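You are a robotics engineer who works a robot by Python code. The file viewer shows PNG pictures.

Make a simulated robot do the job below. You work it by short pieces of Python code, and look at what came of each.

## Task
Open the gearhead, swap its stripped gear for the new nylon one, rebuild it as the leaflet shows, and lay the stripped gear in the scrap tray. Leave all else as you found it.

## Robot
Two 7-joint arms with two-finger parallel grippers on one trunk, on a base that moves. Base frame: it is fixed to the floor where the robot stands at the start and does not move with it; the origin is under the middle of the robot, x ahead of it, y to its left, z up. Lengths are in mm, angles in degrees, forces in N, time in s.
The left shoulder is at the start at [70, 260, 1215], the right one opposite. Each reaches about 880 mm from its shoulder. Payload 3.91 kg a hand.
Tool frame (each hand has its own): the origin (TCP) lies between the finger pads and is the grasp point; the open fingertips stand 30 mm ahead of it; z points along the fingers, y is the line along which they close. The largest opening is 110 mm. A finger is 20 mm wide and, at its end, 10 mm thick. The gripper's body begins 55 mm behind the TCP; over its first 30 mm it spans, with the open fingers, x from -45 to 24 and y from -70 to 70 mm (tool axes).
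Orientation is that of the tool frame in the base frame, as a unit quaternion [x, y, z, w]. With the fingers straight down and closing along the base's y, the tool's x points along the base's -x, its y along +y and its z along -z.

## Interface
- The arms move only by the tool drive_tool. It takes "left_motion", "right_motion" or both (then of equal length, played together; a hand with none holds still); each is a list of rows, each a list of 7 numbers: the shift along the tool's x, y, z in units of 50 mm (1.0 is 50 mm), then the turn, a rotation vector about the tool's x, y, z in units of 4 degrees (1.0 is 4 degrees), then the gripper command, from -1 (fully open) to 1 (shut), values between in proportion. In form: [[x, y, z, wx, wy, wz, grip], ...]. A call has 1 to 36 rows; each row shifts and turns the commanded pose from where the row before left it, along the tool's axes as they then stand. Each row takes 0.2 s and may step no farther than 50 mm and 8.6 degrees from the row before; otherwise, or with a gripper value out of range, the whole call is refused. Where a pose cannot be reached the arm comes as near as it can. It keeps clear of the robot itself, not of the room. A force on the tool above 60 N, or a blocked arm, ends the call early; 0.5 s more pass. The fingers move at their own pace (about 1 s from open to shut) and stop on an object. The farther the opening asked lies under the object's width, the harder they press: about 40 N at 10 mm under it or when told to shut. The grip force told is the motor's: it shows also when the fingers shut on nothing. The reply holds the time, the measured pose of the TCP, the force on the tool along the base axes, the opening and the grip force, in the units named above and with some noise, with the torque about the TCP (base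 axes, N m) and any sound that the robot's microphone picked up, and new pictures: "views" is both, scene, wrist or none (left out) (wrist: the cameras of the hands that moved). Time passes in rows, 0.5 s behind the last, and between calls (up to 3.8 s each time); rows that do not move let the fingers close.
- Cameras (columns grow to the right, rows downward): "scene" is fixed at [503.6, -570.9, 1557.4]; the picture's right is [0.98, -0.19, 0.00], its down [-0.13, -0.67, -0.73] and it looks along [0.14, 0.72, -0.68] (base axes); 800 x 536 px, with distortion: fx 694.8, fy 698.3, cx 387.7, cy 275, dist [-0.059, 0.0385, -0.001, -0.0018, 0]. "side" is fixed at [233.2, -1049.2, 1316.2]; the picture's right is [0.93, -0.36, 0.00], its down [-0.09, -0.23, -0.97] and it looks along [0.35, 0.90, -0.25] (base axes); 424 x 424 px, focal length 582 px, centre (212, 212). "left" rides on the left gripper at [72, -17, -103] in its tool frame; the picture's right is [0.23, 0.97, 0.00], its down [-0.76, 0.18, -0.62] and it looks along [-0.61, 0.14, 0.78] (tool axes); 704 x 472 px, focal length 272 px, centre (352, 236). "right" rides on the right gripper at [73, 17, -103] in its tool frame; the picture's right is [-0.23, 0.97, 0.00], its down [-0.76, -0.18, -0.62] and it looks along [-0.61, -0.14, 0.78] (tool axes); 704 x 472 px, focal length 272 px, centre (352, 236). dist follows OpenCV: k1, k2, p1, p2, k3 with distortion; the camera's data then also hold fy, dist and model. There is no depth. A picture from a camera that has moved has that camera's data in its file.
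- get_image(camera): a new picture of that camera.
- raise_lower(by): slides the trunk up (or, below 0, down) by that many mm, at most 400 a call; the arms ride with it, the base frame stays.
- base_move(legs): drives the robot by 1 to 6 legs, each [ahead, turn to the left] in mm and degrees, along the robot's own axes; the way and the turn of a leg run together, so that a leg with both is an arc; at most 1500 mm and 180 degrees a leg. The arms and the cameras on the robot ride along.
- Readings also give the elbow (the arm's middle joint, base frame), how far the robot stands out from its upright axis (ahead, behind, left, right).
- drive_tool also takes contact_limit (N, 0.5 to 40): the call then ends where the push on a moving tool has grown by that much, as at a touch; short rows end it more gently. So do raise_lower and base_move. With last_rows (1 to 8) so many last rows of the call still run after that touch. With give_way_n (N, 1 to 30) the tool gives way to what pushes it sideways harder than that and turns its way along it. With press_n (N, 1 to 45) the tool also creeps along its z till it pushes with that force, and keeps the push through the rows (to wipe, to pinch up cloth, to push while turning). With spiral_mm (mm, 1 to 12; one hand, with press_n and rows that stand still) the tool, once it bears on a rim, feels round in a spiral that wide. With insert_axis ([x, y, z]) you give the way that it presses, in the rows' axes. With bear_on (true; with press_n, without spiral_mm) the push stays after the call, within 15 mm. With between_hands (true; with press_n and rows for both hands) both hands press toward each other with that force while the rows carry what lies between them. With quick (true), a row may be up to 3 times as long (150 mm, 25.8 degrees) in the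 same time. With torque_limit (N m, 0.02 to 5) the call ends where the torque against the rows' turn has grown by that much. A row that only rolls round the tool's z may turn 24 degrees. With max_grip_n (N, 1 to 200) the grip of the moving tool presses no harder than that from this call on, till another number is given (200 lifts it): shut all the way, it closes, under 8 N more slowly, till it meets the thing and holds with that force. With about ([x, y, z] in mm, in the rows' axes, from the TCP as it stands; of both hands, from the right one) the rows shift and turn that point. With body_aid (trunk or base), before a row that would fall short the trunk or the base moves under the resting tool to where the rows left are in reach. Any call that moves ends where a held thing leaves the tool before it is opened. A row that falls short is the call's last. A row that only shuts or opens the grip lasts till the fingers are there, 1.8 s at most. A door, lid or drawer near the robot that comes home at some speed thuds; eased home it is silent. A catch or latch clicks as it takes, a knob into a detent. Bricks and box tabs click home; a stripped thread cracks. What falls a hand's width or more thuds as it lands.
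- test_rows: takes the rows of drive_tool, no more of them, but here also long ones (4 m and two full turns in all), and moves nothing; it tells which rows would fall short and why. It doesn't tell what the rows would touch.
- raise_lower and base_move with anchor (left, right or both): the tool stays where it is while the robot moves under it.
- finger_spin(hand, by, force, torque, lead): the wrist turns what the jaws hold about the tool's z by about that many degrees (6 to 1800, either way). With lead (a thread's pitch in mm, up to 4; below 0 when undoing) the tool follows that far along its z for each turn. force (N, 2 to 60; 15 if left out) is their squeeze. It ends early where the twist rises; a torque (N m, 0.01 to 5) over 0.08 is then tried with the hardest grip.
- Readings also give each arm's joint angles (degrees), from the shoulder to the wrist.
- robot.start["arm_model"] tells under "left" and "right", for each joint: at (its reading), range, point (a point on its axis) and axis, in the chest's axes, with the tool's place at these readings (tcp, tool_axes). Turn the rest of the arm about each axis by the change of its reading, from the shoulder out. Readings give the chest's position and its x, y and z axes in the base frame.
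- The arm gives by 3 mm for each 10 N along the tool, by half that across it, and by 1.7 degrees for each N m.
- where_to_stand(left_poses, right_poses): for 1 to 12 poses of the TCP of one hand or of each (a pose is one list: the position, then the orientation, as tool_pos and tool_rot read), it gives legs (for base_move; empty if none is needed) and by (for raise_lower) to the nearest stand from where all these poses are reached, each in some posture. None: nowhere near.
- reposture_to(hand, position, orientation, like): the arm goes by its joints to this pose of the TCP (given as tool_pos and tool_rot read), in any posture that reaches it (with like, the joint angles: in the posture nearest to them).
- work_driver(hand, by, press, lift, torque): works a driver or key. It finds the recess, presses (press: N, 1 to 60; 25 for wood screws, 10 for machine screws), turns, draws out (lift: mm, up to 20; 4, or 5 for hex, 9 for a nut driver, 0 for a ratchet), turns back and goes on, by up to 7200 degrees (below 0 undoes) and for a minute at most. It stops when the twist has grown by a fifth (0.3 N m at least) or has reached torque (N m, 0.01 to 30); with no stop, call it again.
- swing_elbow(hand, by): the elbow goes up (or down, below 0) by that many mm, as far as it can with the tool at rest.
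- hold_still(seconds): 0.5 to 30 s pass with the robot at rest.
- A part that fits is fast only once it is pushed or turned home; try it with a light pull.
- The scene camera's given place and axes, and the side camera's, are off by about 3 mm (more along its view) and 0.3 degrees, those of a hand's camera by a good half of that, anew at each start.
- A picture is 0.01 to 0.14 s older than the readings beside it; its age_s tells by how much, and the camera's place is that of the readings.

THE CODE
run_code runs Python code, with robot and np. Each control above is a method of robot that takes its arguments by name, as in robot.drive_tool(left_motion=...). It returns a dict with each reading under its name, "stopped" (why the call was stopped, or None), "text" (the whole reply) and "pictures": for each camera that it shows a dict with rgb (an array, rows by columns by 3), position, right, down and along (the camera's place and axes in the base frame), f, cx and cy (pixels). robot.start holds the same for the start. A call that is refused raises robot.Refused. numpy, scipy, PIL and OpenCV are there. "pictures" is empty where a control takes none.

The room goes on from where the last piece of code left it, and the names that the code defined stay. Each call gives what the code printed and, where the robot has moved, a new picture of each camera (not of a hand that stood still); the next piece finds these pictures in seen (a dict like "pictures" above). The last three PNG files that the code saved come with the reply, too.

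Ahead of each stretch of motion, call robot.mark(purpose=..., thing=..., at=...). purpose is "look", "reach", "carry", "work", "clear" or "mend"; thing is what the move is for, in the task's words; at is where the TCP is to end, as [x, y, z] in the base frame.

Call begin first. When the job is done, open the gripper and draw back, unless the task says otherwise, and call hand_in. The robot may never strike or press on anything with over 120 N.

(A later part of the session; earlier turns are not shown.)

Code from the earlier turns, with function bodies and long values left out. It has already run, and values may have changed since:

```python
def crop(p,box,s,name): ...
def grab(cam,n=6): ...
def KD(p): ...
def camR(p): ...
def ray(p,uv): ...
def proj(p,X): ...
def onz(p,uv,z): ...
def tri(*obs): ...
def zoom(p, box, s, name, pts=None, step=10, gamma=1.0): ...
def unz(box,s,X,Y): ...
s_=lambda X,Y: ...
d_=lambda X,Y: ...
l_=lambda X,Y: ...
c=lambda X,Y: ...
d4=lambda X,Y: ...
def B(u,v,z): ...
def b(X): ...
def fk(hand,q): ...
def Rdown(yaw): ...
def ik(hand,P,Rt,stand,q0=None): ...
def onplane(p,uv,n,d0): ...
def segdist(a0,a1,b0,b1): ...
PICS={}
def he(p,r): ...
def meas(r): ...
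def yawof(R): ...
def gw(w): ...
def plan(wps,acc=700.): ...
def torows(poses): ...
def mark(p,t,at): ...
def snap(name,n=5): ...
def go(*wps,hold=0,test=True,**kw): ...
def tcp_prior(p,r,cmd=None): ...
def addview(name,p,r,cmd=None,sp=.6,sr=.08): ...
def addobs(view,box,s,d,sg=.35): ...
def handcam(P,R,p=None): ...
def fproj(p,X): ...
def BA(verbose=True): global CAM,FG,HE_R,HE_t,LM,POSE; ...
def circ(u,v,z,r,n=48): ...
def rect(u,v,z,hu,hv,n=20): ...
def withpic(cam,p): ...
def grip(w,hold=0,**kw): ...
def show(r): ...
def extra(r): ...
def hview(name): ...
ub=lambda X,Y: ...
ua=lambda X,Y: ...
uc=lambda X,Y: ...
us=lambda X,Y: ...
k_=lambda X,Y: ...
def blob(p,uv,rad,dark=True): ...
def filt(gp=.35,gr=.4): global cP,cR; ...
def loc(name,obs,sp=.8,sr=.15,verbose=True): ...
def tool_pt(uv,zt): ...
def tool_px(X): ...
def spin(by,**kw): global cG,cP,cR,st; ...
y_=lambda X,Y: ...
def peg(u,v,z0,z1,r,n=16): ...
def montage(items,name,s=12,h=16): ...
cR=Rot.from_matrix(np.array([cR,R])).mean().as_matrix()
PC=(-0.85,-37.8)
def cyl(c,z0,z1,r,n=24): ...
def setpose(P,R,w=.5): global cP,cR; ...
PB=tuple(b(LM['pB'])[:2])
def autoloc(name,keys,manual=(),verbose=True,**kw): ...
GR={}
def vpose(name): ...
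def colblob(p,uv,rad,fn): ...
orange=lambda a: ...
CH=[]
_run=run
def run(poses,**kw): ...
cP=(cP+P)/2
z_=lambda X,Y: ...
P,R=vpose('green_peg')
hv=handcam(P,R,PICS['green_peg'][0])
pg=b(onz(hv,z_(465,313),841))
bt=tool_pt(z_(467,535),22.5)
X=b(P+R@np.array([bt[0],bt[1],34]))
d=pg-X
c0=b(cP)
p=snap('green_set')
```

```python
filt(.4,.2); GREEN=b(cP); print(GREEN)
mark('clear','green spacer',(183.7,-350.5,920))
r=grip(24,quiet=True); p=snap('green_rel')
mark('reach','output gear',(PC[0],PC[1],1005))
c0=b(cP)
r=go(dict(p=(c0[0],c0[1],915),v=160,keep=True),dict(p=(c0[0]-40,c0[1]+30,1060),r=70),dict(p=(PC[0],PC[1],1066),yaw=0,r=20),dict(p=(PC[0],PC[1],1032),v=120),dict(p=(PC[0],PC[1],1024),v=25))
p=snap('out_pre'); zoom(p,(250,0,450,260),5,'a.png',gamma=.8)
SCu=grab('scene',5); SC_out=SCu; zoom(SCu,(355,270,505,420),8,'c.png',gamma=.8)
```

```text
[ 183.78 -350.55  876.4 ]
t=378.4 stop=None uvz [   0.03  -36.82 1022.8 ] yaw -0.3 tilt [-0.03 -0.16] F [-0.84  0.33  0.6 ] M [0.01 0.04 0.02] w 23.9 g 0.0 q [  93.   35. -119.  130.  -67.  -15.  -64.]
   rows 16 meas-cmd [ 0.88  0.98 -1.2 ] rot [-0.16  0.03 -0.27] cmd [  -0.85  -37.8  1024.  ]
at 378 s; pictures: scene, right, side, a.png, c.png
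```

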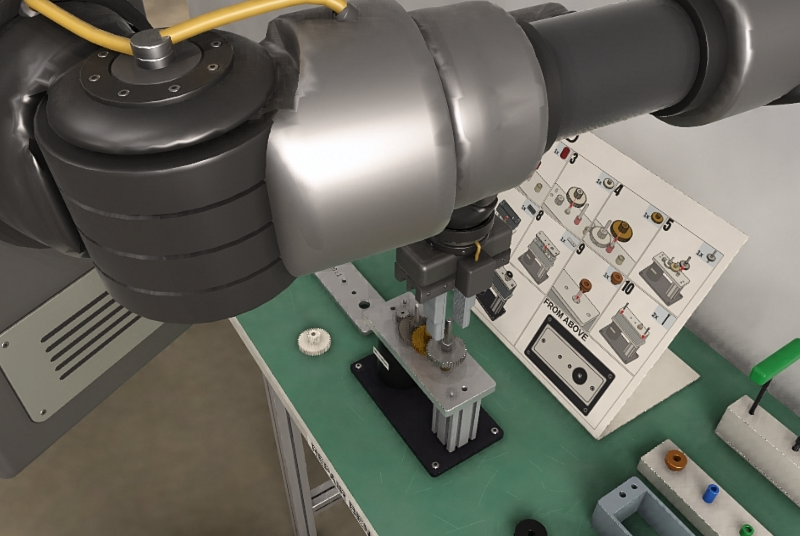

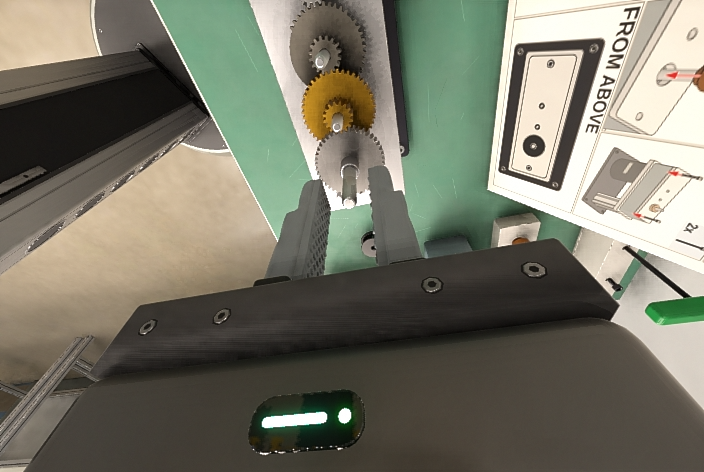

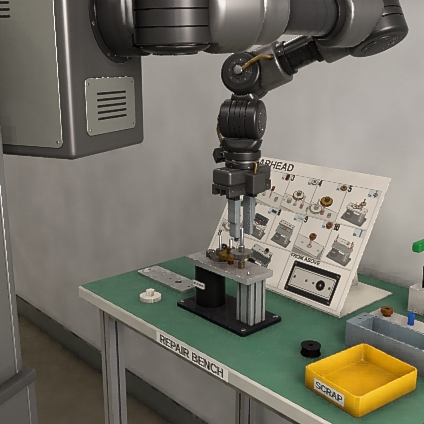

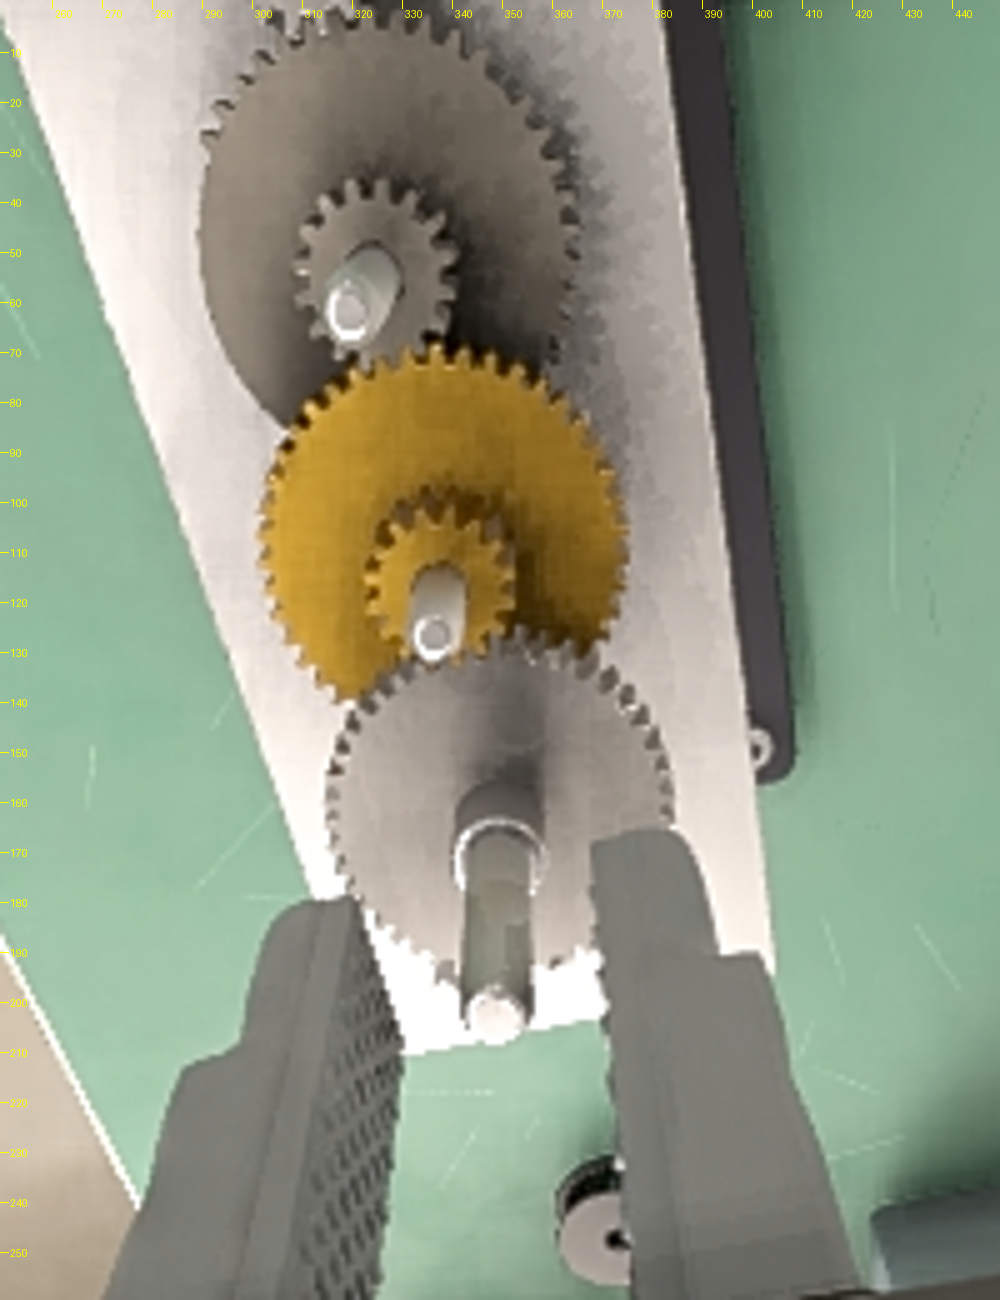

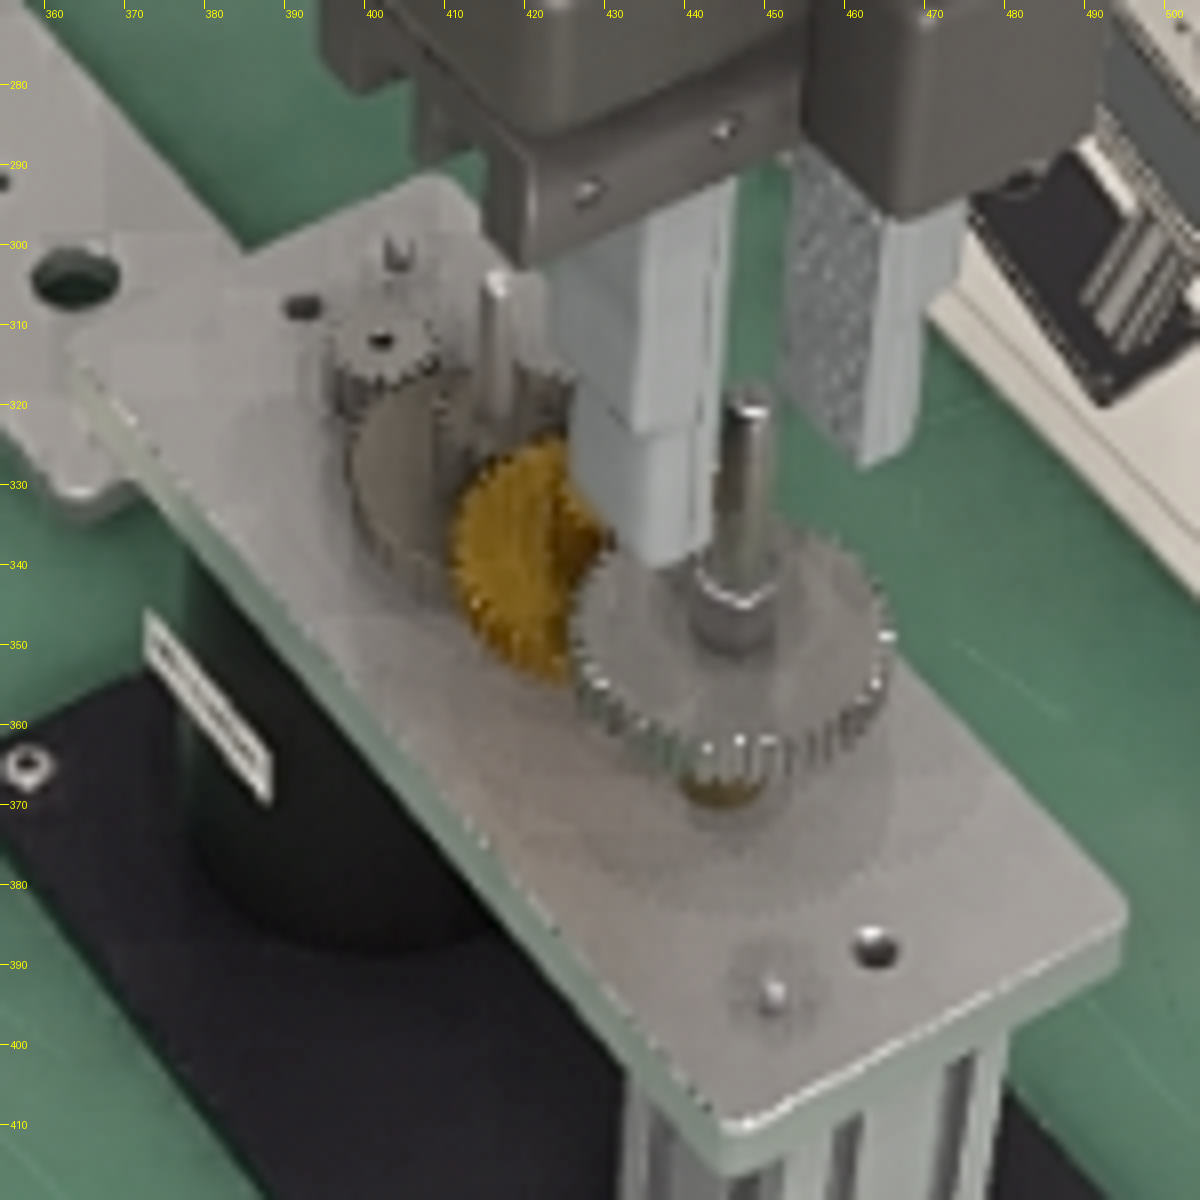

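```python
z_=lambda X,Y:unz((250,0),5,X,Y)
P,R,cam=autoloc('out_pre',[],[('pA',z_(347,308),.3),('pB',z_(433,635),.3),('b3',z_(756,749),.4),('shaft2',z_(496,1015),.5)])
print('hub',b(onz(cam,z_(499,858),969)),'top',b(onz(cam,z_(496,1015),1007.2)))
setpose(P,R,.3)
r=go(dict(p=(PC[0],PC[1],1005),yaw=0,v=40))
p=snap('out_low')
r=grip(0,max_grip_n=200)
p=snap('out_grip'); zoom(p,(250,0,450,260),5,'a.png',gamma=.8)
```

```text
loc [  -1.1  -37.2 1023.3] yaw -0.34 tilt [-0.07 -0.13] prior [  -0.48  -37.25 1022.97] res [ 0.8  0.1 -0.7 -0.7 -0.3 -0.2 -0.5  1.1]
hub [ -0.88 -38.34 969.  ] top [  -0.7   -37.58 1007.2 ]
t=379.5 stop=None uvz [   0.52  -38.31 1006.  ] yaw 0.2 tilt [-0.06 -0.32] F [-0.22 -0.56 -0.5 ] M [ 0.03 -0.03  0.03] w 23.9 g 0.0 q [  91.   35. -119.  128.  -66.  -17.  -66.]
   rows 3 meas-cmd [ 1.37 -0.51  1.  ] rot [-0.32  0.06  0.21] cmd [  -0.85  -37.8  1005.  ]
t=380.0 stop=None uvz [   0.52  -38.31 1005.9 ] yaw 0.1 tilt [0. 0.] F [-0.25  0.14 -0.01] M [-0.02  0.02  0.02] w 7.7 g 40.0 q [  91.   35. -119.  128.  -66.  -17.  -66.]
   rows 1 meas-cmd [ 1.37 -0.51  0.9 ] rot [0.   0.   0.14] cmd [  -0.85  -37.8  1005.  ]
at 380 s; pictures: scene, right, side, a.png
```

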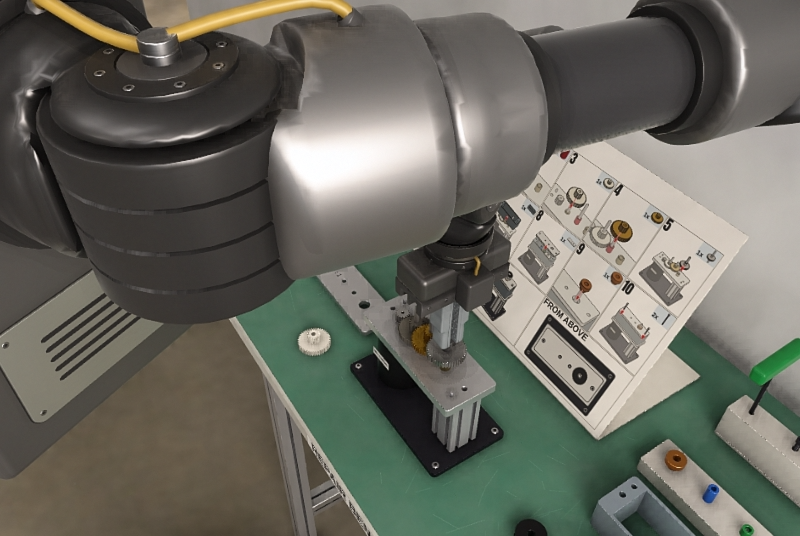

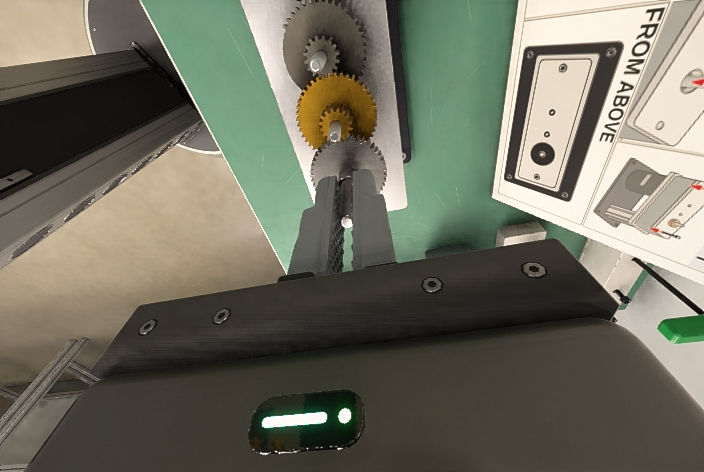

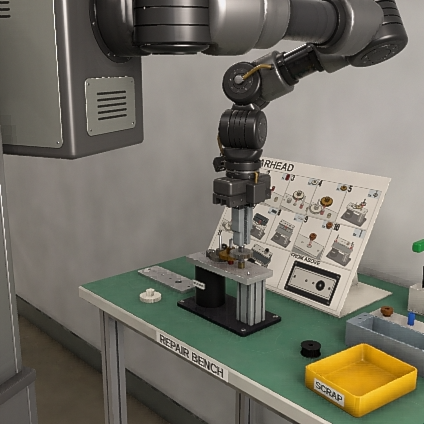

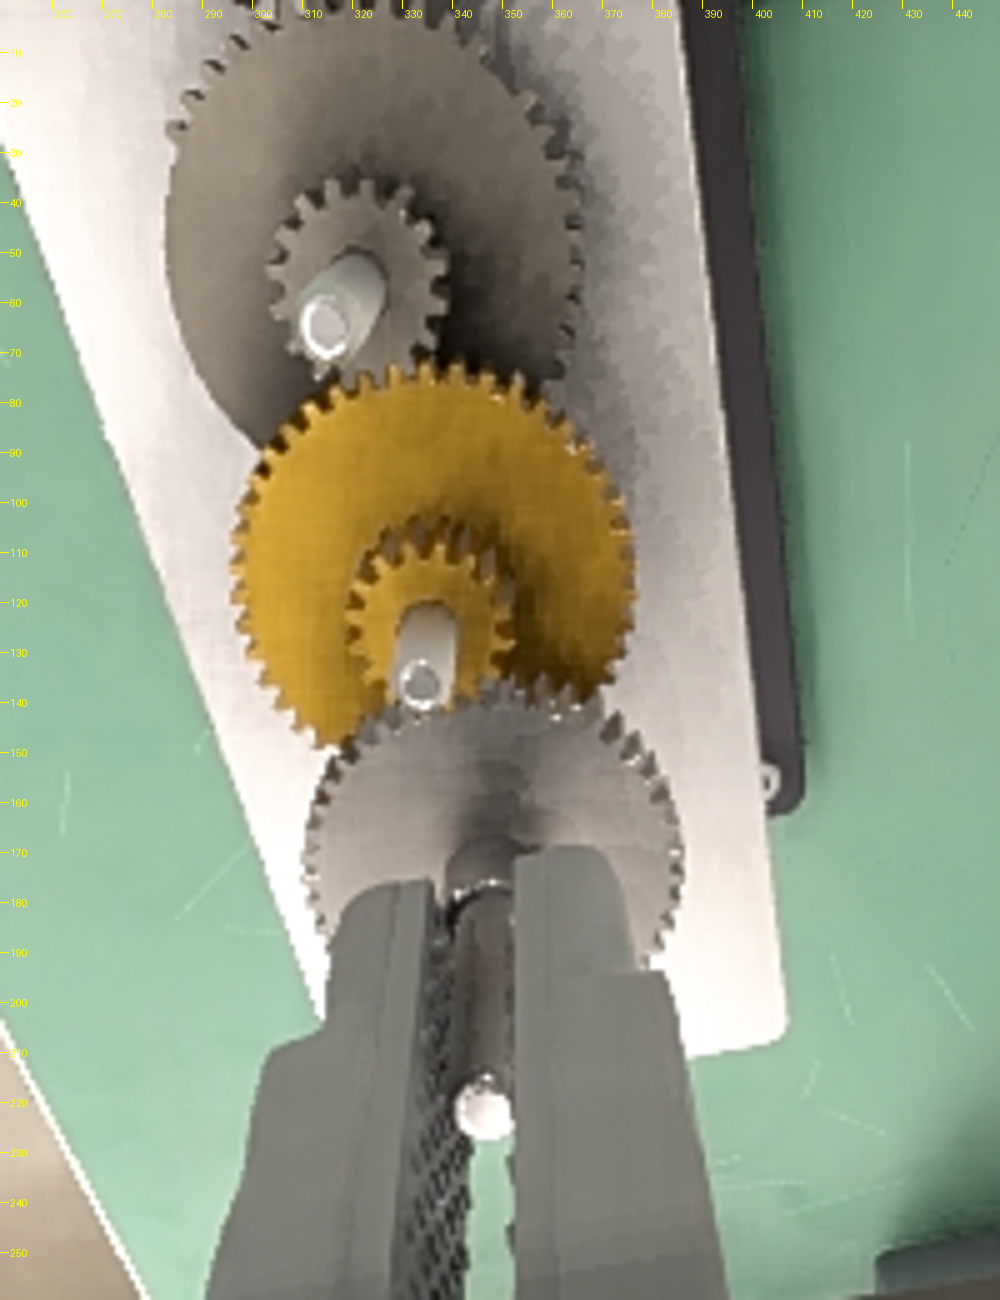

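```python
P,R,cam=autoloc('out_grip',[],[('pA',z_(325,324),.3),('pB',z_(421,682),.3),('b3',z_(766,779),.4)])
GR['out']=(P,R); print('bearing in tool',R.T@(B(*PC,940)-P),'top',tool_pt(z_(484,1111),b(P)[2]-1007.2))
setpose(P,R,.3); c0=b(cP)
mark('carry','output gear',(183.1,-401,906))
r=go(dict(p=(c0[0],c0[1],1045),v=25,keep=True),contact_limit=10)
p=snap('out_up')
SDu=grab('side',6); SCu=grab('scene',6); SC_noout=SCu; SD_noout=SDu
zoom(SDu,(200,215,275,285),14,'b.png',gamma=.8); zoom(SCu,(385,295,485,405),10,'c.png',gamma=.8)
```

```text
loc [  -0.72  -38.02 1006.01] yaw 0.03 tilt [-0.14 -0.02] prior [  -0.15  -37.86 1006.03] res [ 0.8 -0.3 -0.7  0.4 -0.8  0.1]
bearing in tool [ 0.24  0.03 66.01] top [ 0.17 -0.44 -1.19]
t=382.1 stop=None uvz [  -1.29  -37.71 1045.7 ] yaw 0.1 tilt [-0.09 -0.06] F [ 0.1  -0.57 -2.9 ] M [-0.05  0.01  0.01] w 7.6 g 40.5 q [  96.   35. -117.  133.  -69.  -12.  -62.]
   rows 8 meas-cmd [-0.57  0.31  0.7 ] rot [-0.06  0.05  0.13] cmd [  -0.72  -38.02 1045.  ]
at 382 s; pictures: scene, right, side, b.png, c.png
```

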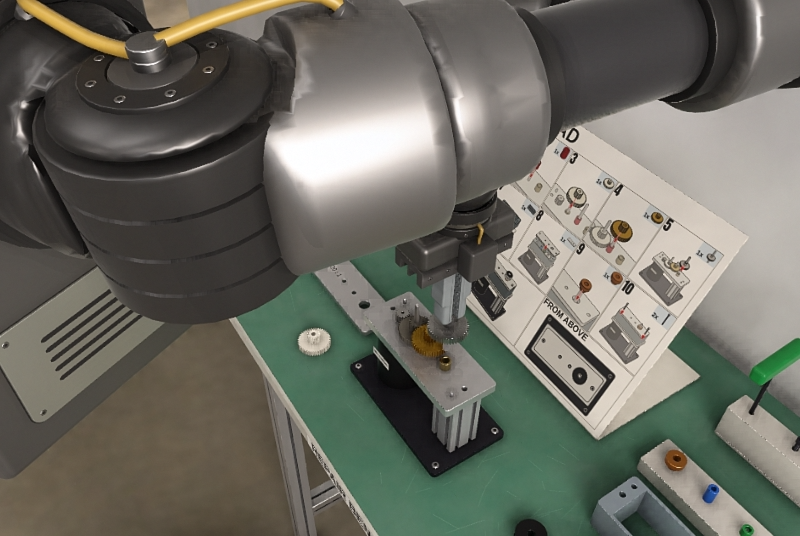

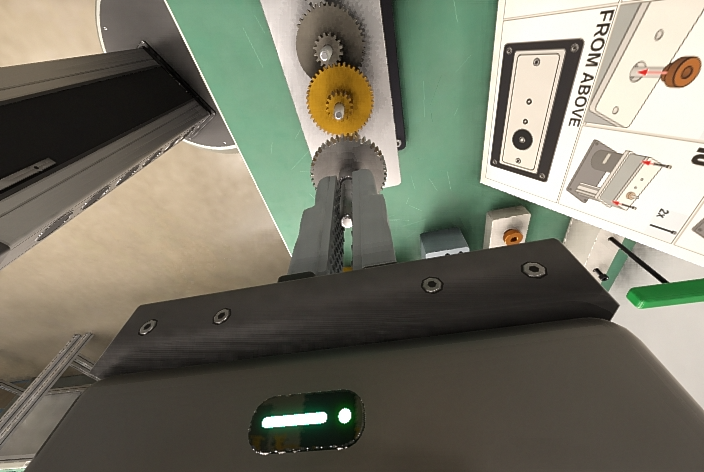

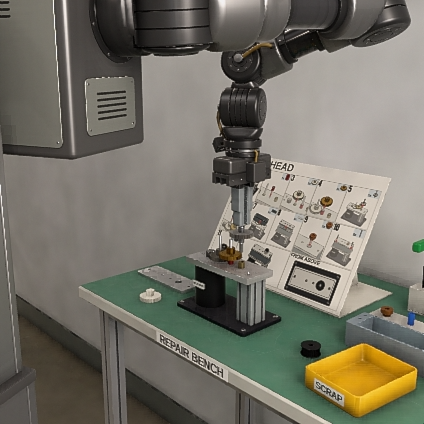

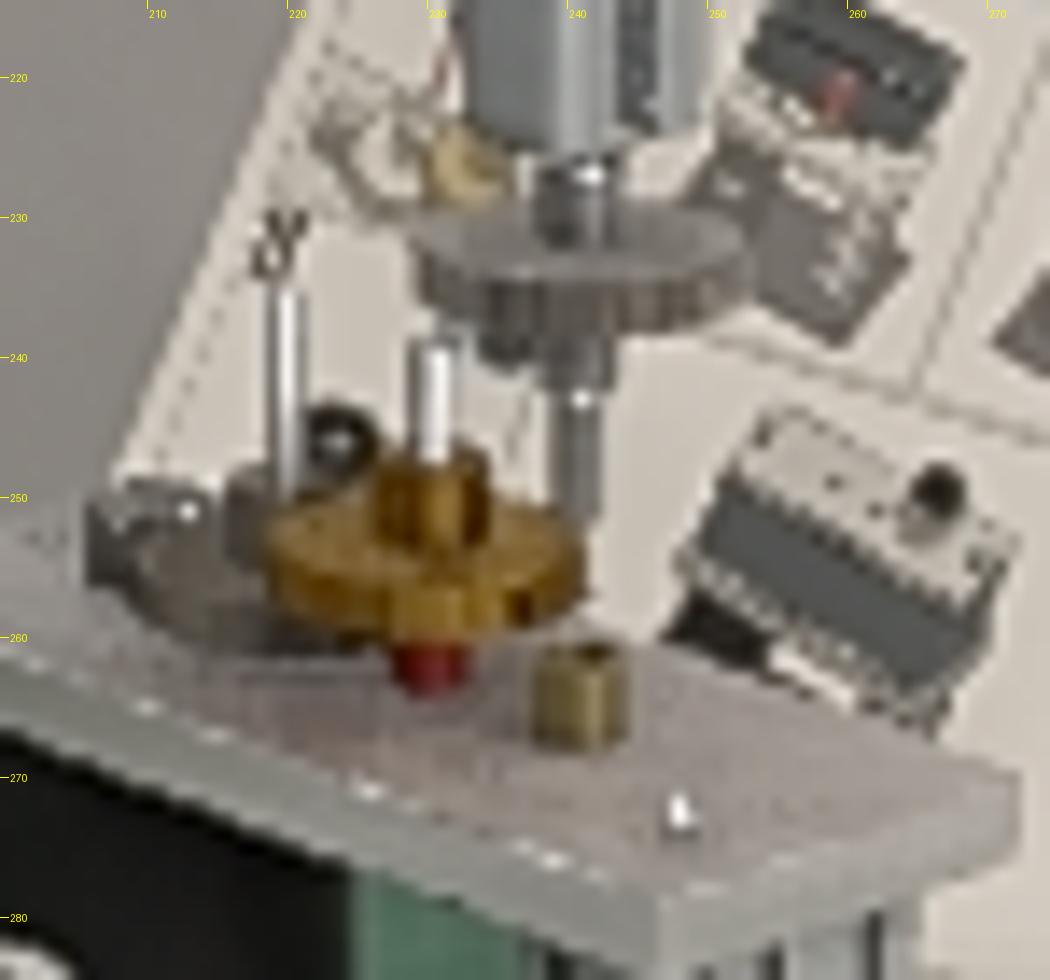

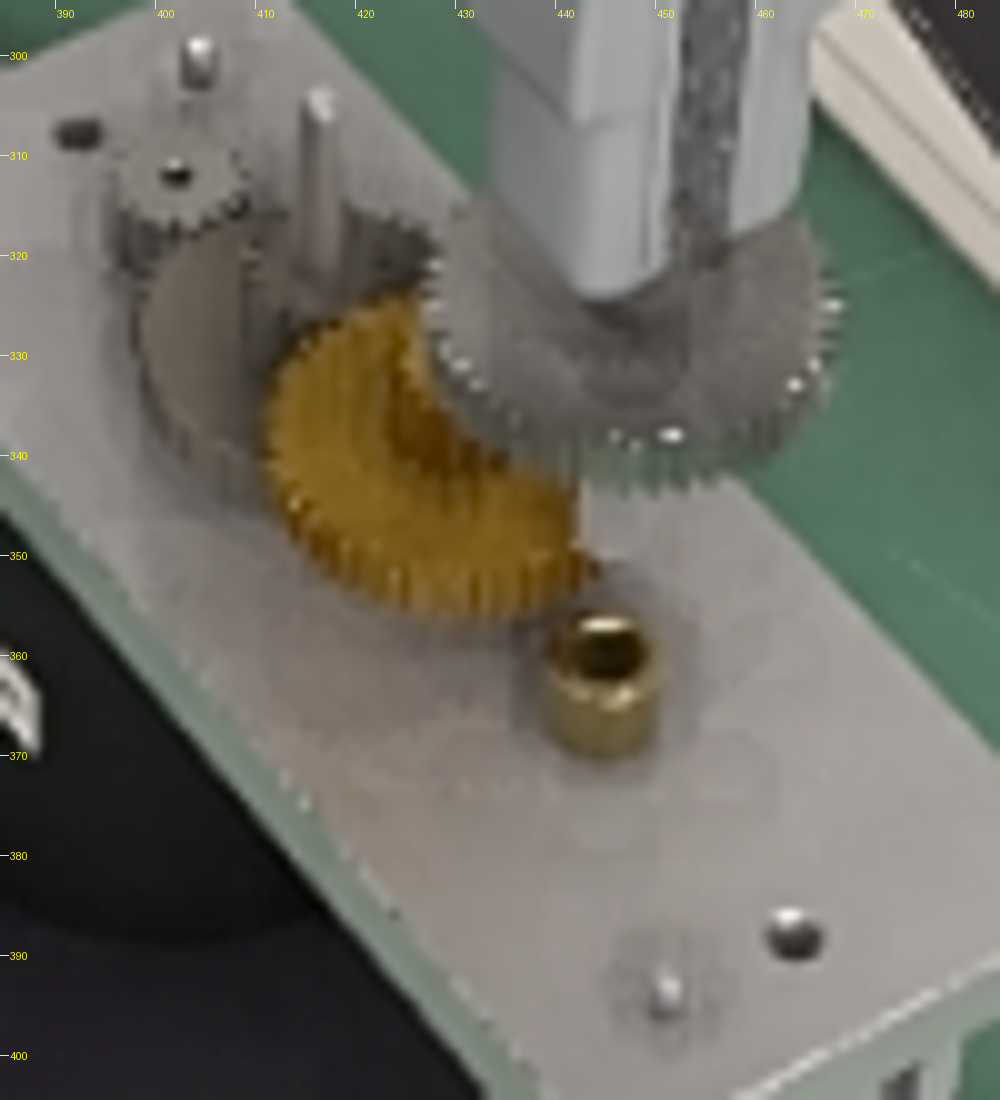

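```python
filt(.2,.2); c0=b(cP)
r=go(dict(p=(c0[0]+8,c0[1]-25,1058),r=14),dict(p=(183.1,-401,1045),yaw=0,r=35),dict(p=(183.1,-401,1000),v=120))
p=snap('out_high'); zoom(p,(250,0,480,200),6,'a.png',gamma=.9)
```

```text
t=385.5 stop=None uvz [ 183.55 -401.07  999.5 ] yaw 0.1 tilt [ 0.06 -0.09] F [-0.41  0.05 -0.6 ] M [ 0.05 -0.04  0.05] w 7.6 g 39.9 q [  95.   76. -124.   81.  -61.    6. -150.]
   rows 14 meas-cmd [ 0.45 -0.07 -0.5 ] rot [-0.09 -0.06  0.14] cmd [ 183.1 -401.  1000. ]
at 385 s; pictures: scene, right, side, a.png
```

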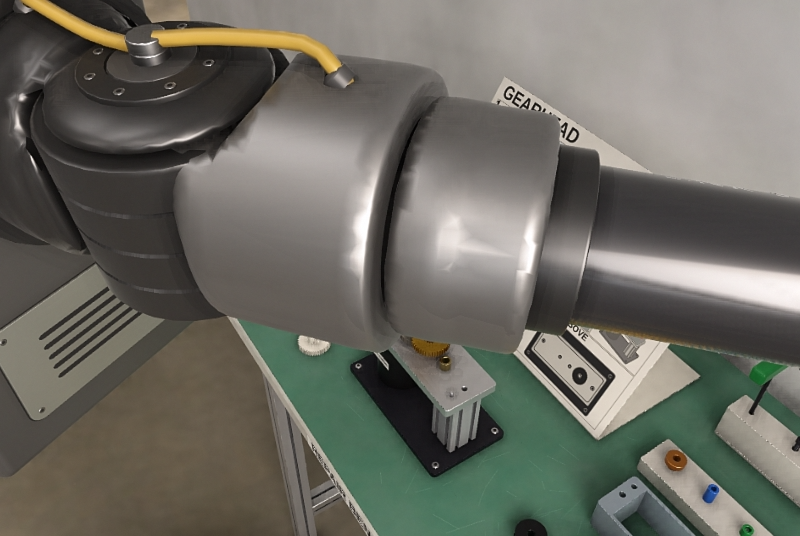

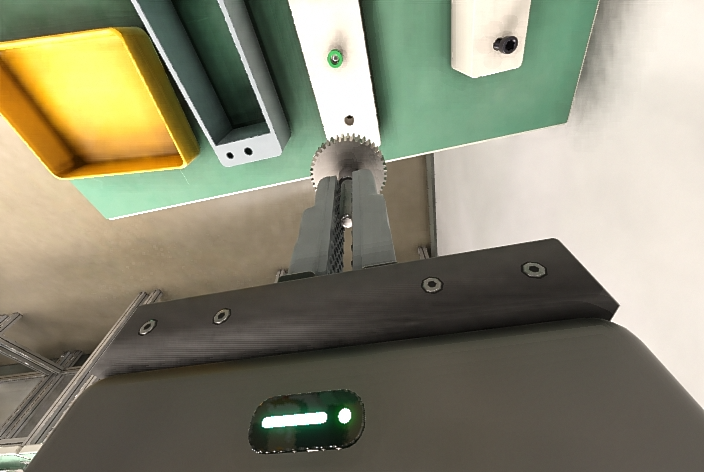

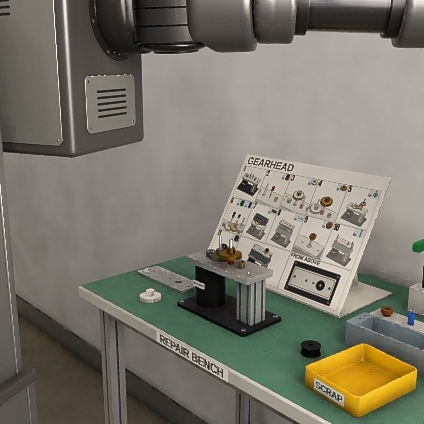

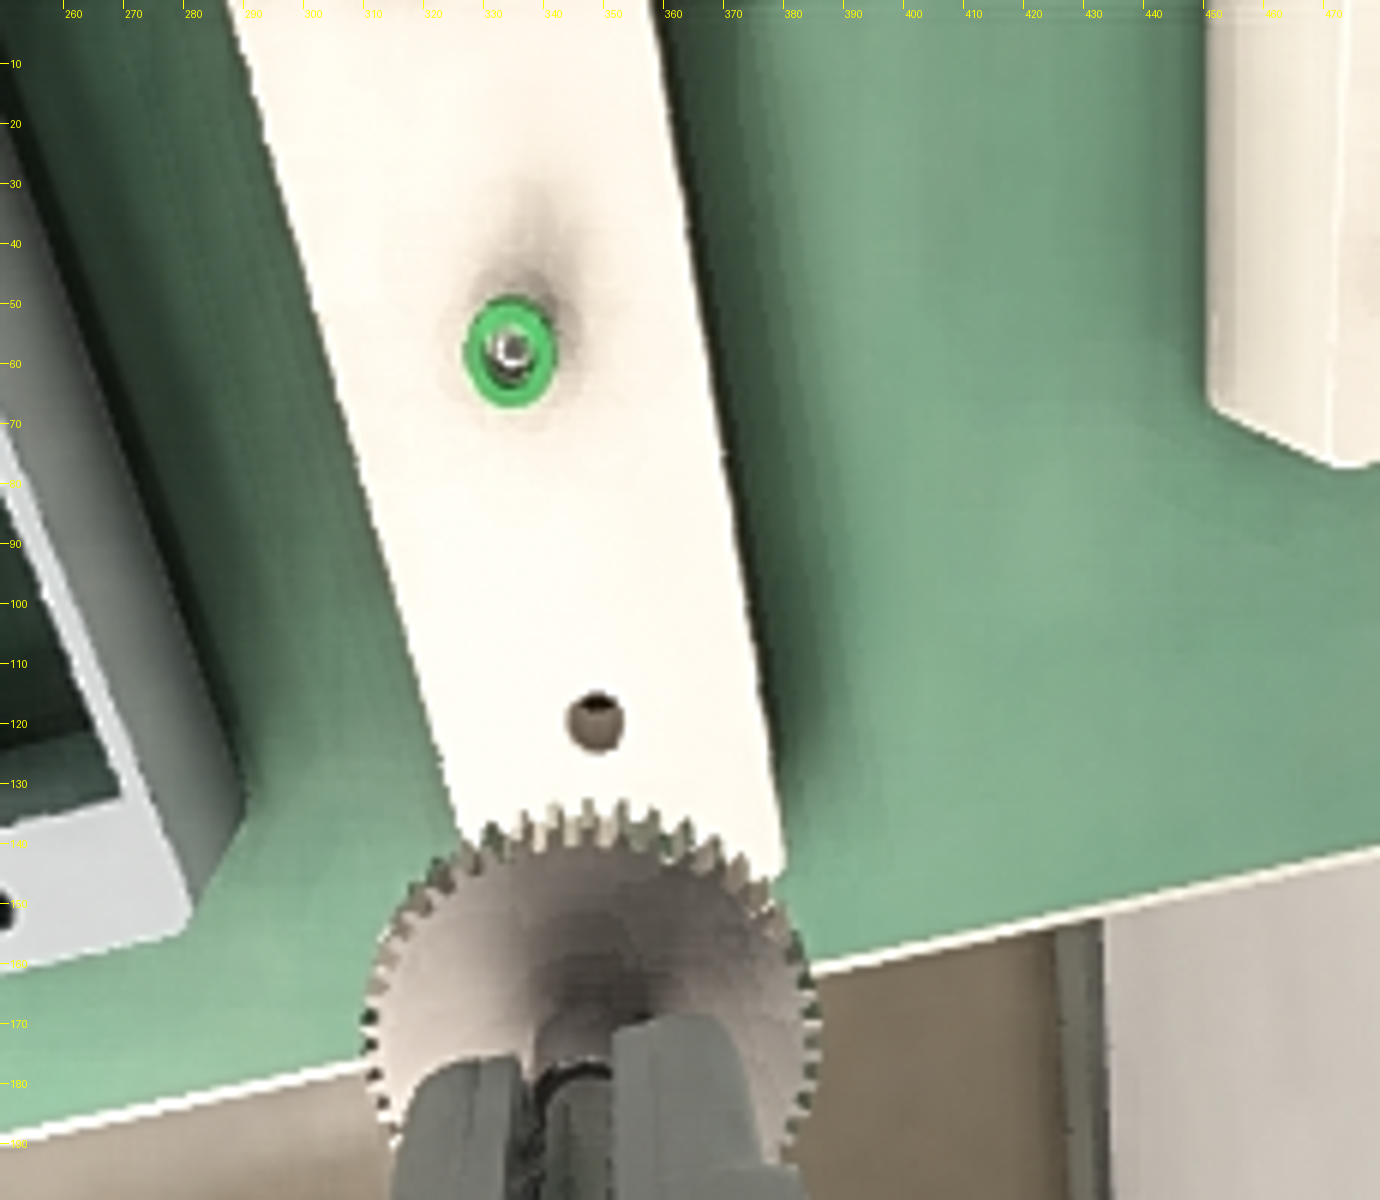

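```python
z_=lambda X,Y:unz((250,0),6,X,Y)
p0=PICS['out_high'][0]; P0,R0_=vpose('out_high'); hv=handcam(P0,R0_,p0)
green=lambda a:np.clip(((a[...,1]-a[...,0])-15)/50,0,1)
hole=onz(hv,z_(596,722),841); X_peg=onz(hv,z_(513,347),849); X_h=[onz(hv,blob(p0,(230,155),6),866),onz(hv,blob(p0,(248,151),6.5),866)]
print('TCP',b(P0),'hole',b(hole),'peg3',b(X_peg),[b(x) for x in X_h])
setpose(P0,R0_,.2); hu,hvv=b(hole)[:2]
r=go(dict(p=(hu,hvv-.2,942),v=120),dict(p=(hu,hvv-.2,932),v=25))
p=snap('out_low2'); zoom(p,(160,30,420,230),5,'a.png',gamma=.9)
```

```text
TCP [ 182.9  -401.18  999.6 ] hole [ 182.47 -400.65  841.  ] peg3 [ 183.14 -350.52  849.  ] [array([  72.4 , -399.64,  866.  ]), array([  90.23, -399.76,  866.  ])]
t=387.0 stop=None uvz [ 183.8  -400.42  931.1 ] yaw 0.1 tilt [-0.09 -0.06] F [ 0.48  0.13 -0.9 ] M [ 0.01 -0.   -0.01] w 7.6 g 39.9 q [  83.   71. -125.   75.  -49.    8. -149.]
   rows 6 meas-cmd [ 1.34  0.43 -0.9 ] rot [-0.06  0.09  0.11] cmd [ 182.47 -400.85  932.  ]
at 387 s; pictures: scene, right, side, a.png
```

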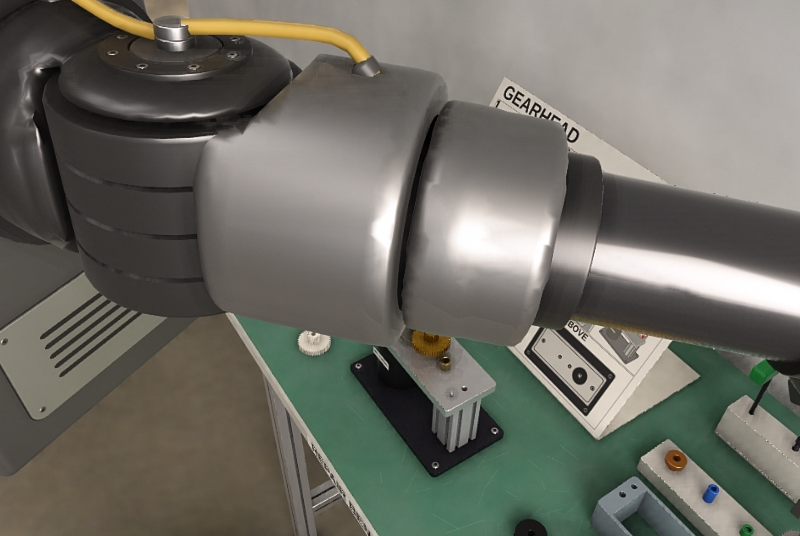

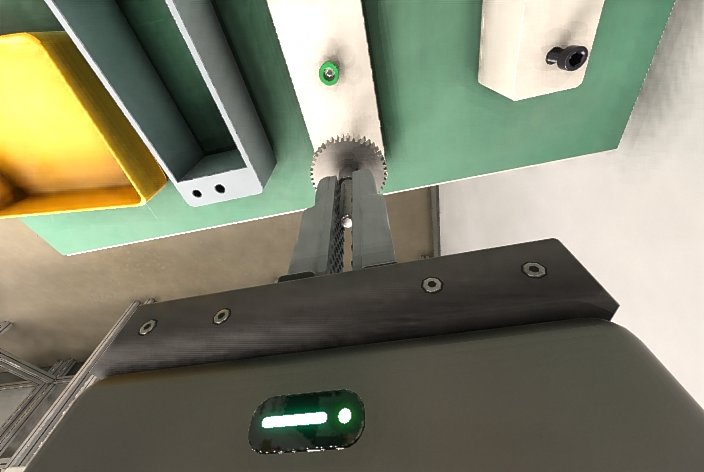

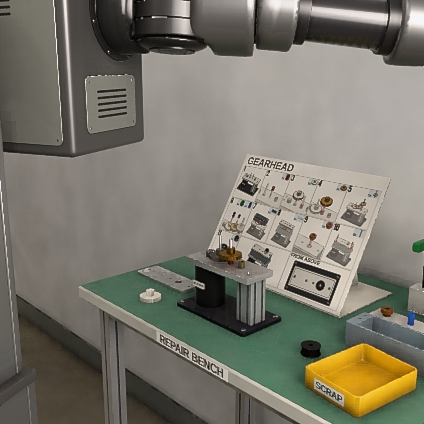

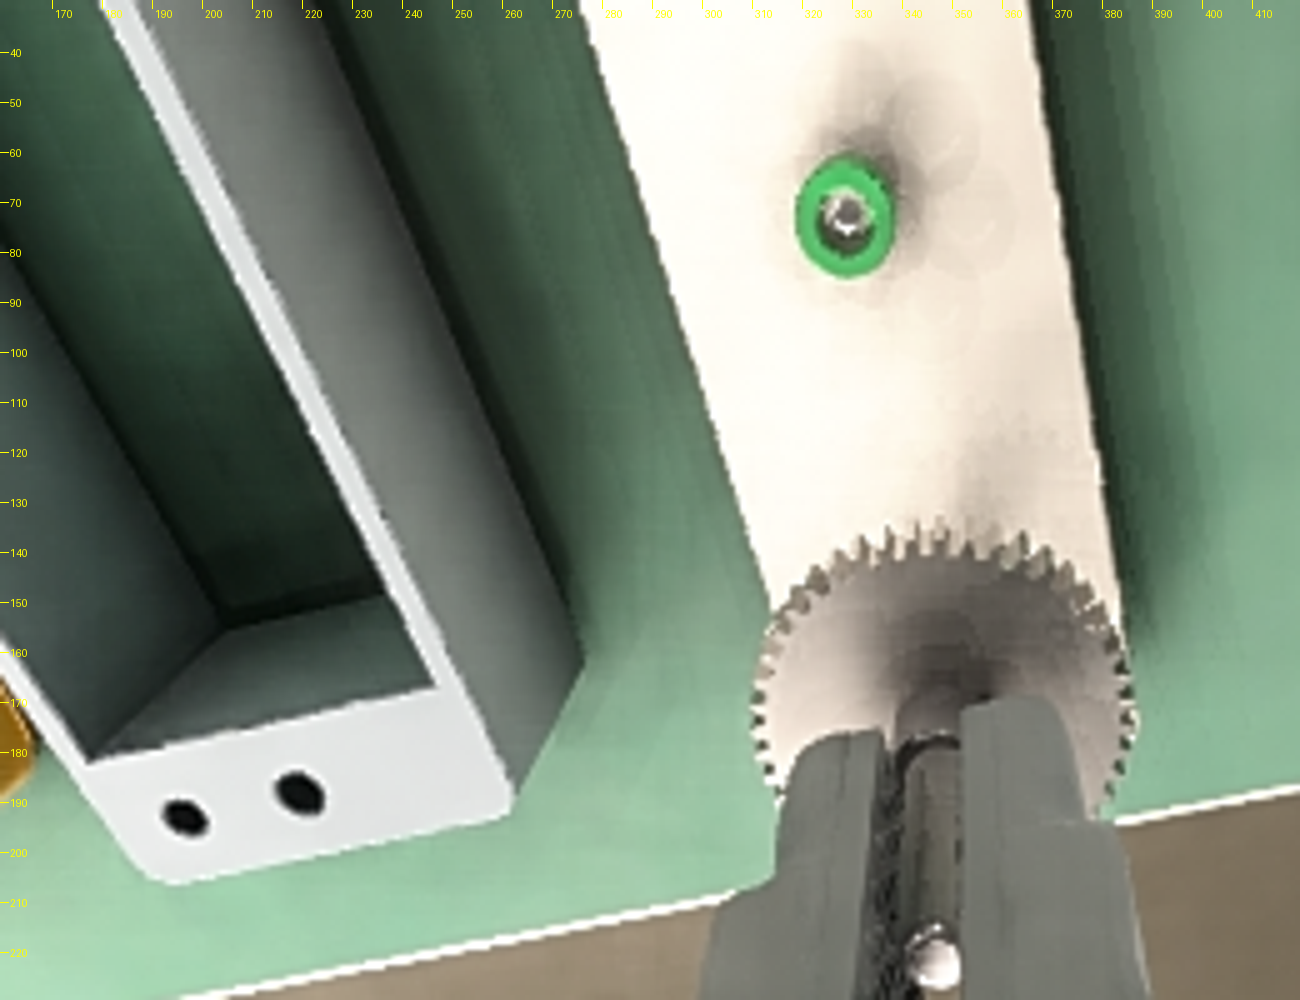

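```python
z_=lambda X,Y:unz((160,30),5,X,Y); p1=PICS['out_low2'][0]
P,R,cam=loc('out_low2',[(X_peg,z_(849,213),.25),(X_h[0],blob(p1,(197,193),7.5),.3),(X_h[1],blob(p1,(220,188),8),.3)],sp=1.2,sr=.12)
STUB=np.array([.25,0.05,85.5]); X=b(P+R@STUB); d=b(hole)-X; print('stub',X,d)
setpose(P,R,.2); c0=b(cP)
r=go(dict(p=(c0[0]+d[0],c0[1]+d[1],928.5),v=12,keep=True),dict(p=(c0[0]+d[0],c0[1]+d[1],902),v=16,keep=True),contact_limit=4)
p=snap('out_set')
```

```text
loc [ 183.54 -400.38  932.71] yaw 0.22 tilt [-0.07 -0.02] prior [ 183.31 -400.6   931.3 ] res [ 0.1 -0.3  0.3  0.2 -0.5  0.3]
stub [ 183.48 -400.15  847.21] [-1.01 -0.5  -6.21]
t=389.7 stop=stopped in row 11 (right hand): the force on the tool changed by as much as was asked; the commanded pose now lies on the row's line, as far along as the tool got uvz [ 183.53 -400.85  907.4 ] yaw 0.1 tilt [-0.09 -0.06] F [-0.38  0.68 -1.6 ] M [ 0.02 -0.02  0.02] w 7.6 g 39.8 q [  79.   69. -125.   72.  -45.    9. -148.]
   rows 11 meas-cmd [1.   0.03 5.4 ] rot [-0.06  0.08  0.08] cmd [ 182.53 -400.88  907.4 ]
   TEXT ["stopped in row 11 (right hand): the force on the tool changed by as much as was asked; the commanded pose now lies on the row's line, as far along as the tool got"]
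at 390 s; pictures: scene, right, side
```

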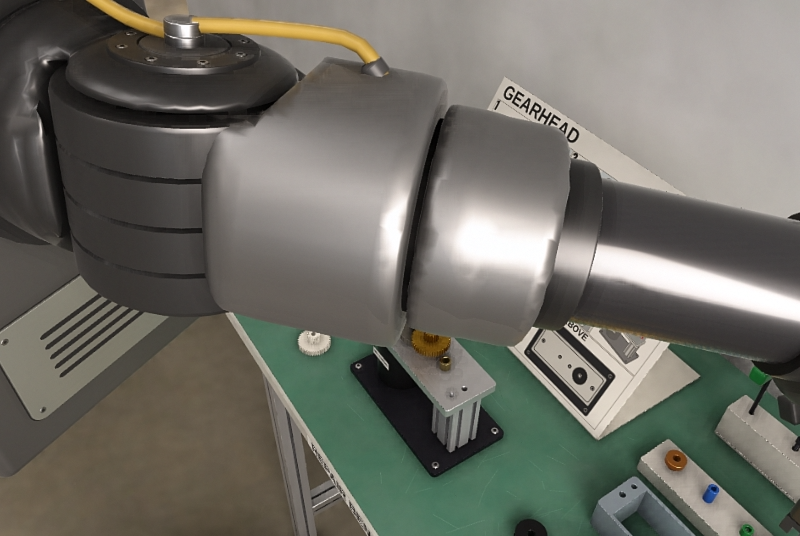

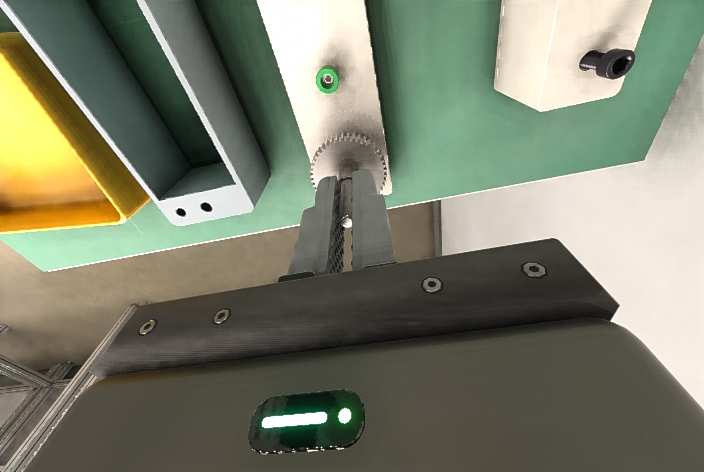

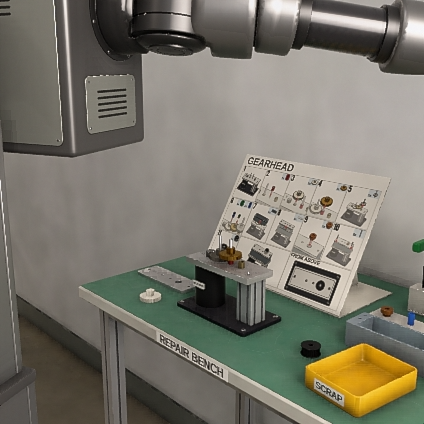

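```python
filt(.4,.2); OUTG=b(cP); print(OUTG)
mark('clear','output gear',(183,-401,960))
r=grip(22,quiet=True); p=snap('out_rel')
mark('reach','brass gear',(PB[0],PB[1],981))
c0=b(cP)
r=go(dict(p=(c0[0],c0[1],955),v=160,keep=True),dict(p=(c0[0]-40,c0[1]+30,1040),r=50,w=30),dict(p=(PB[0],PB[1],1042),yaw=0,r=20),dict(p=(PB[0],PB[1],1012),v=120),dict(p=(PB[0],PB[1],1003),v=25))
p=snap('brass_pre'); zoom(p,(250,0,450,260),5,'a.png',gamma=.8)
zoom(PICS['out_rel'][0],(290,120,410,250),6,'b.png',gamma=.8)
```

```text
[ 182.93 -400.87  907.4 ]
t=394.0 stop=None uvz [  -2.12   -7.65 1003.2 ] yaw 0.1 tilt [0. 0.] F [-0.04 -0.09 -1.1 ] M [-0.01  0.04 -0.01] w 30.1 g 0.0 q [  87.   31. -115.  125.  -70.  -17.  -65.]
   rows 17 meas-cmd [-1.45  0.05  0.2 ] rot [0.   0.   0.14] cmd [  -0.67   -7.7  1003.  ]
at 394 s; pictures: scene, right, side, a.png, b.png
```

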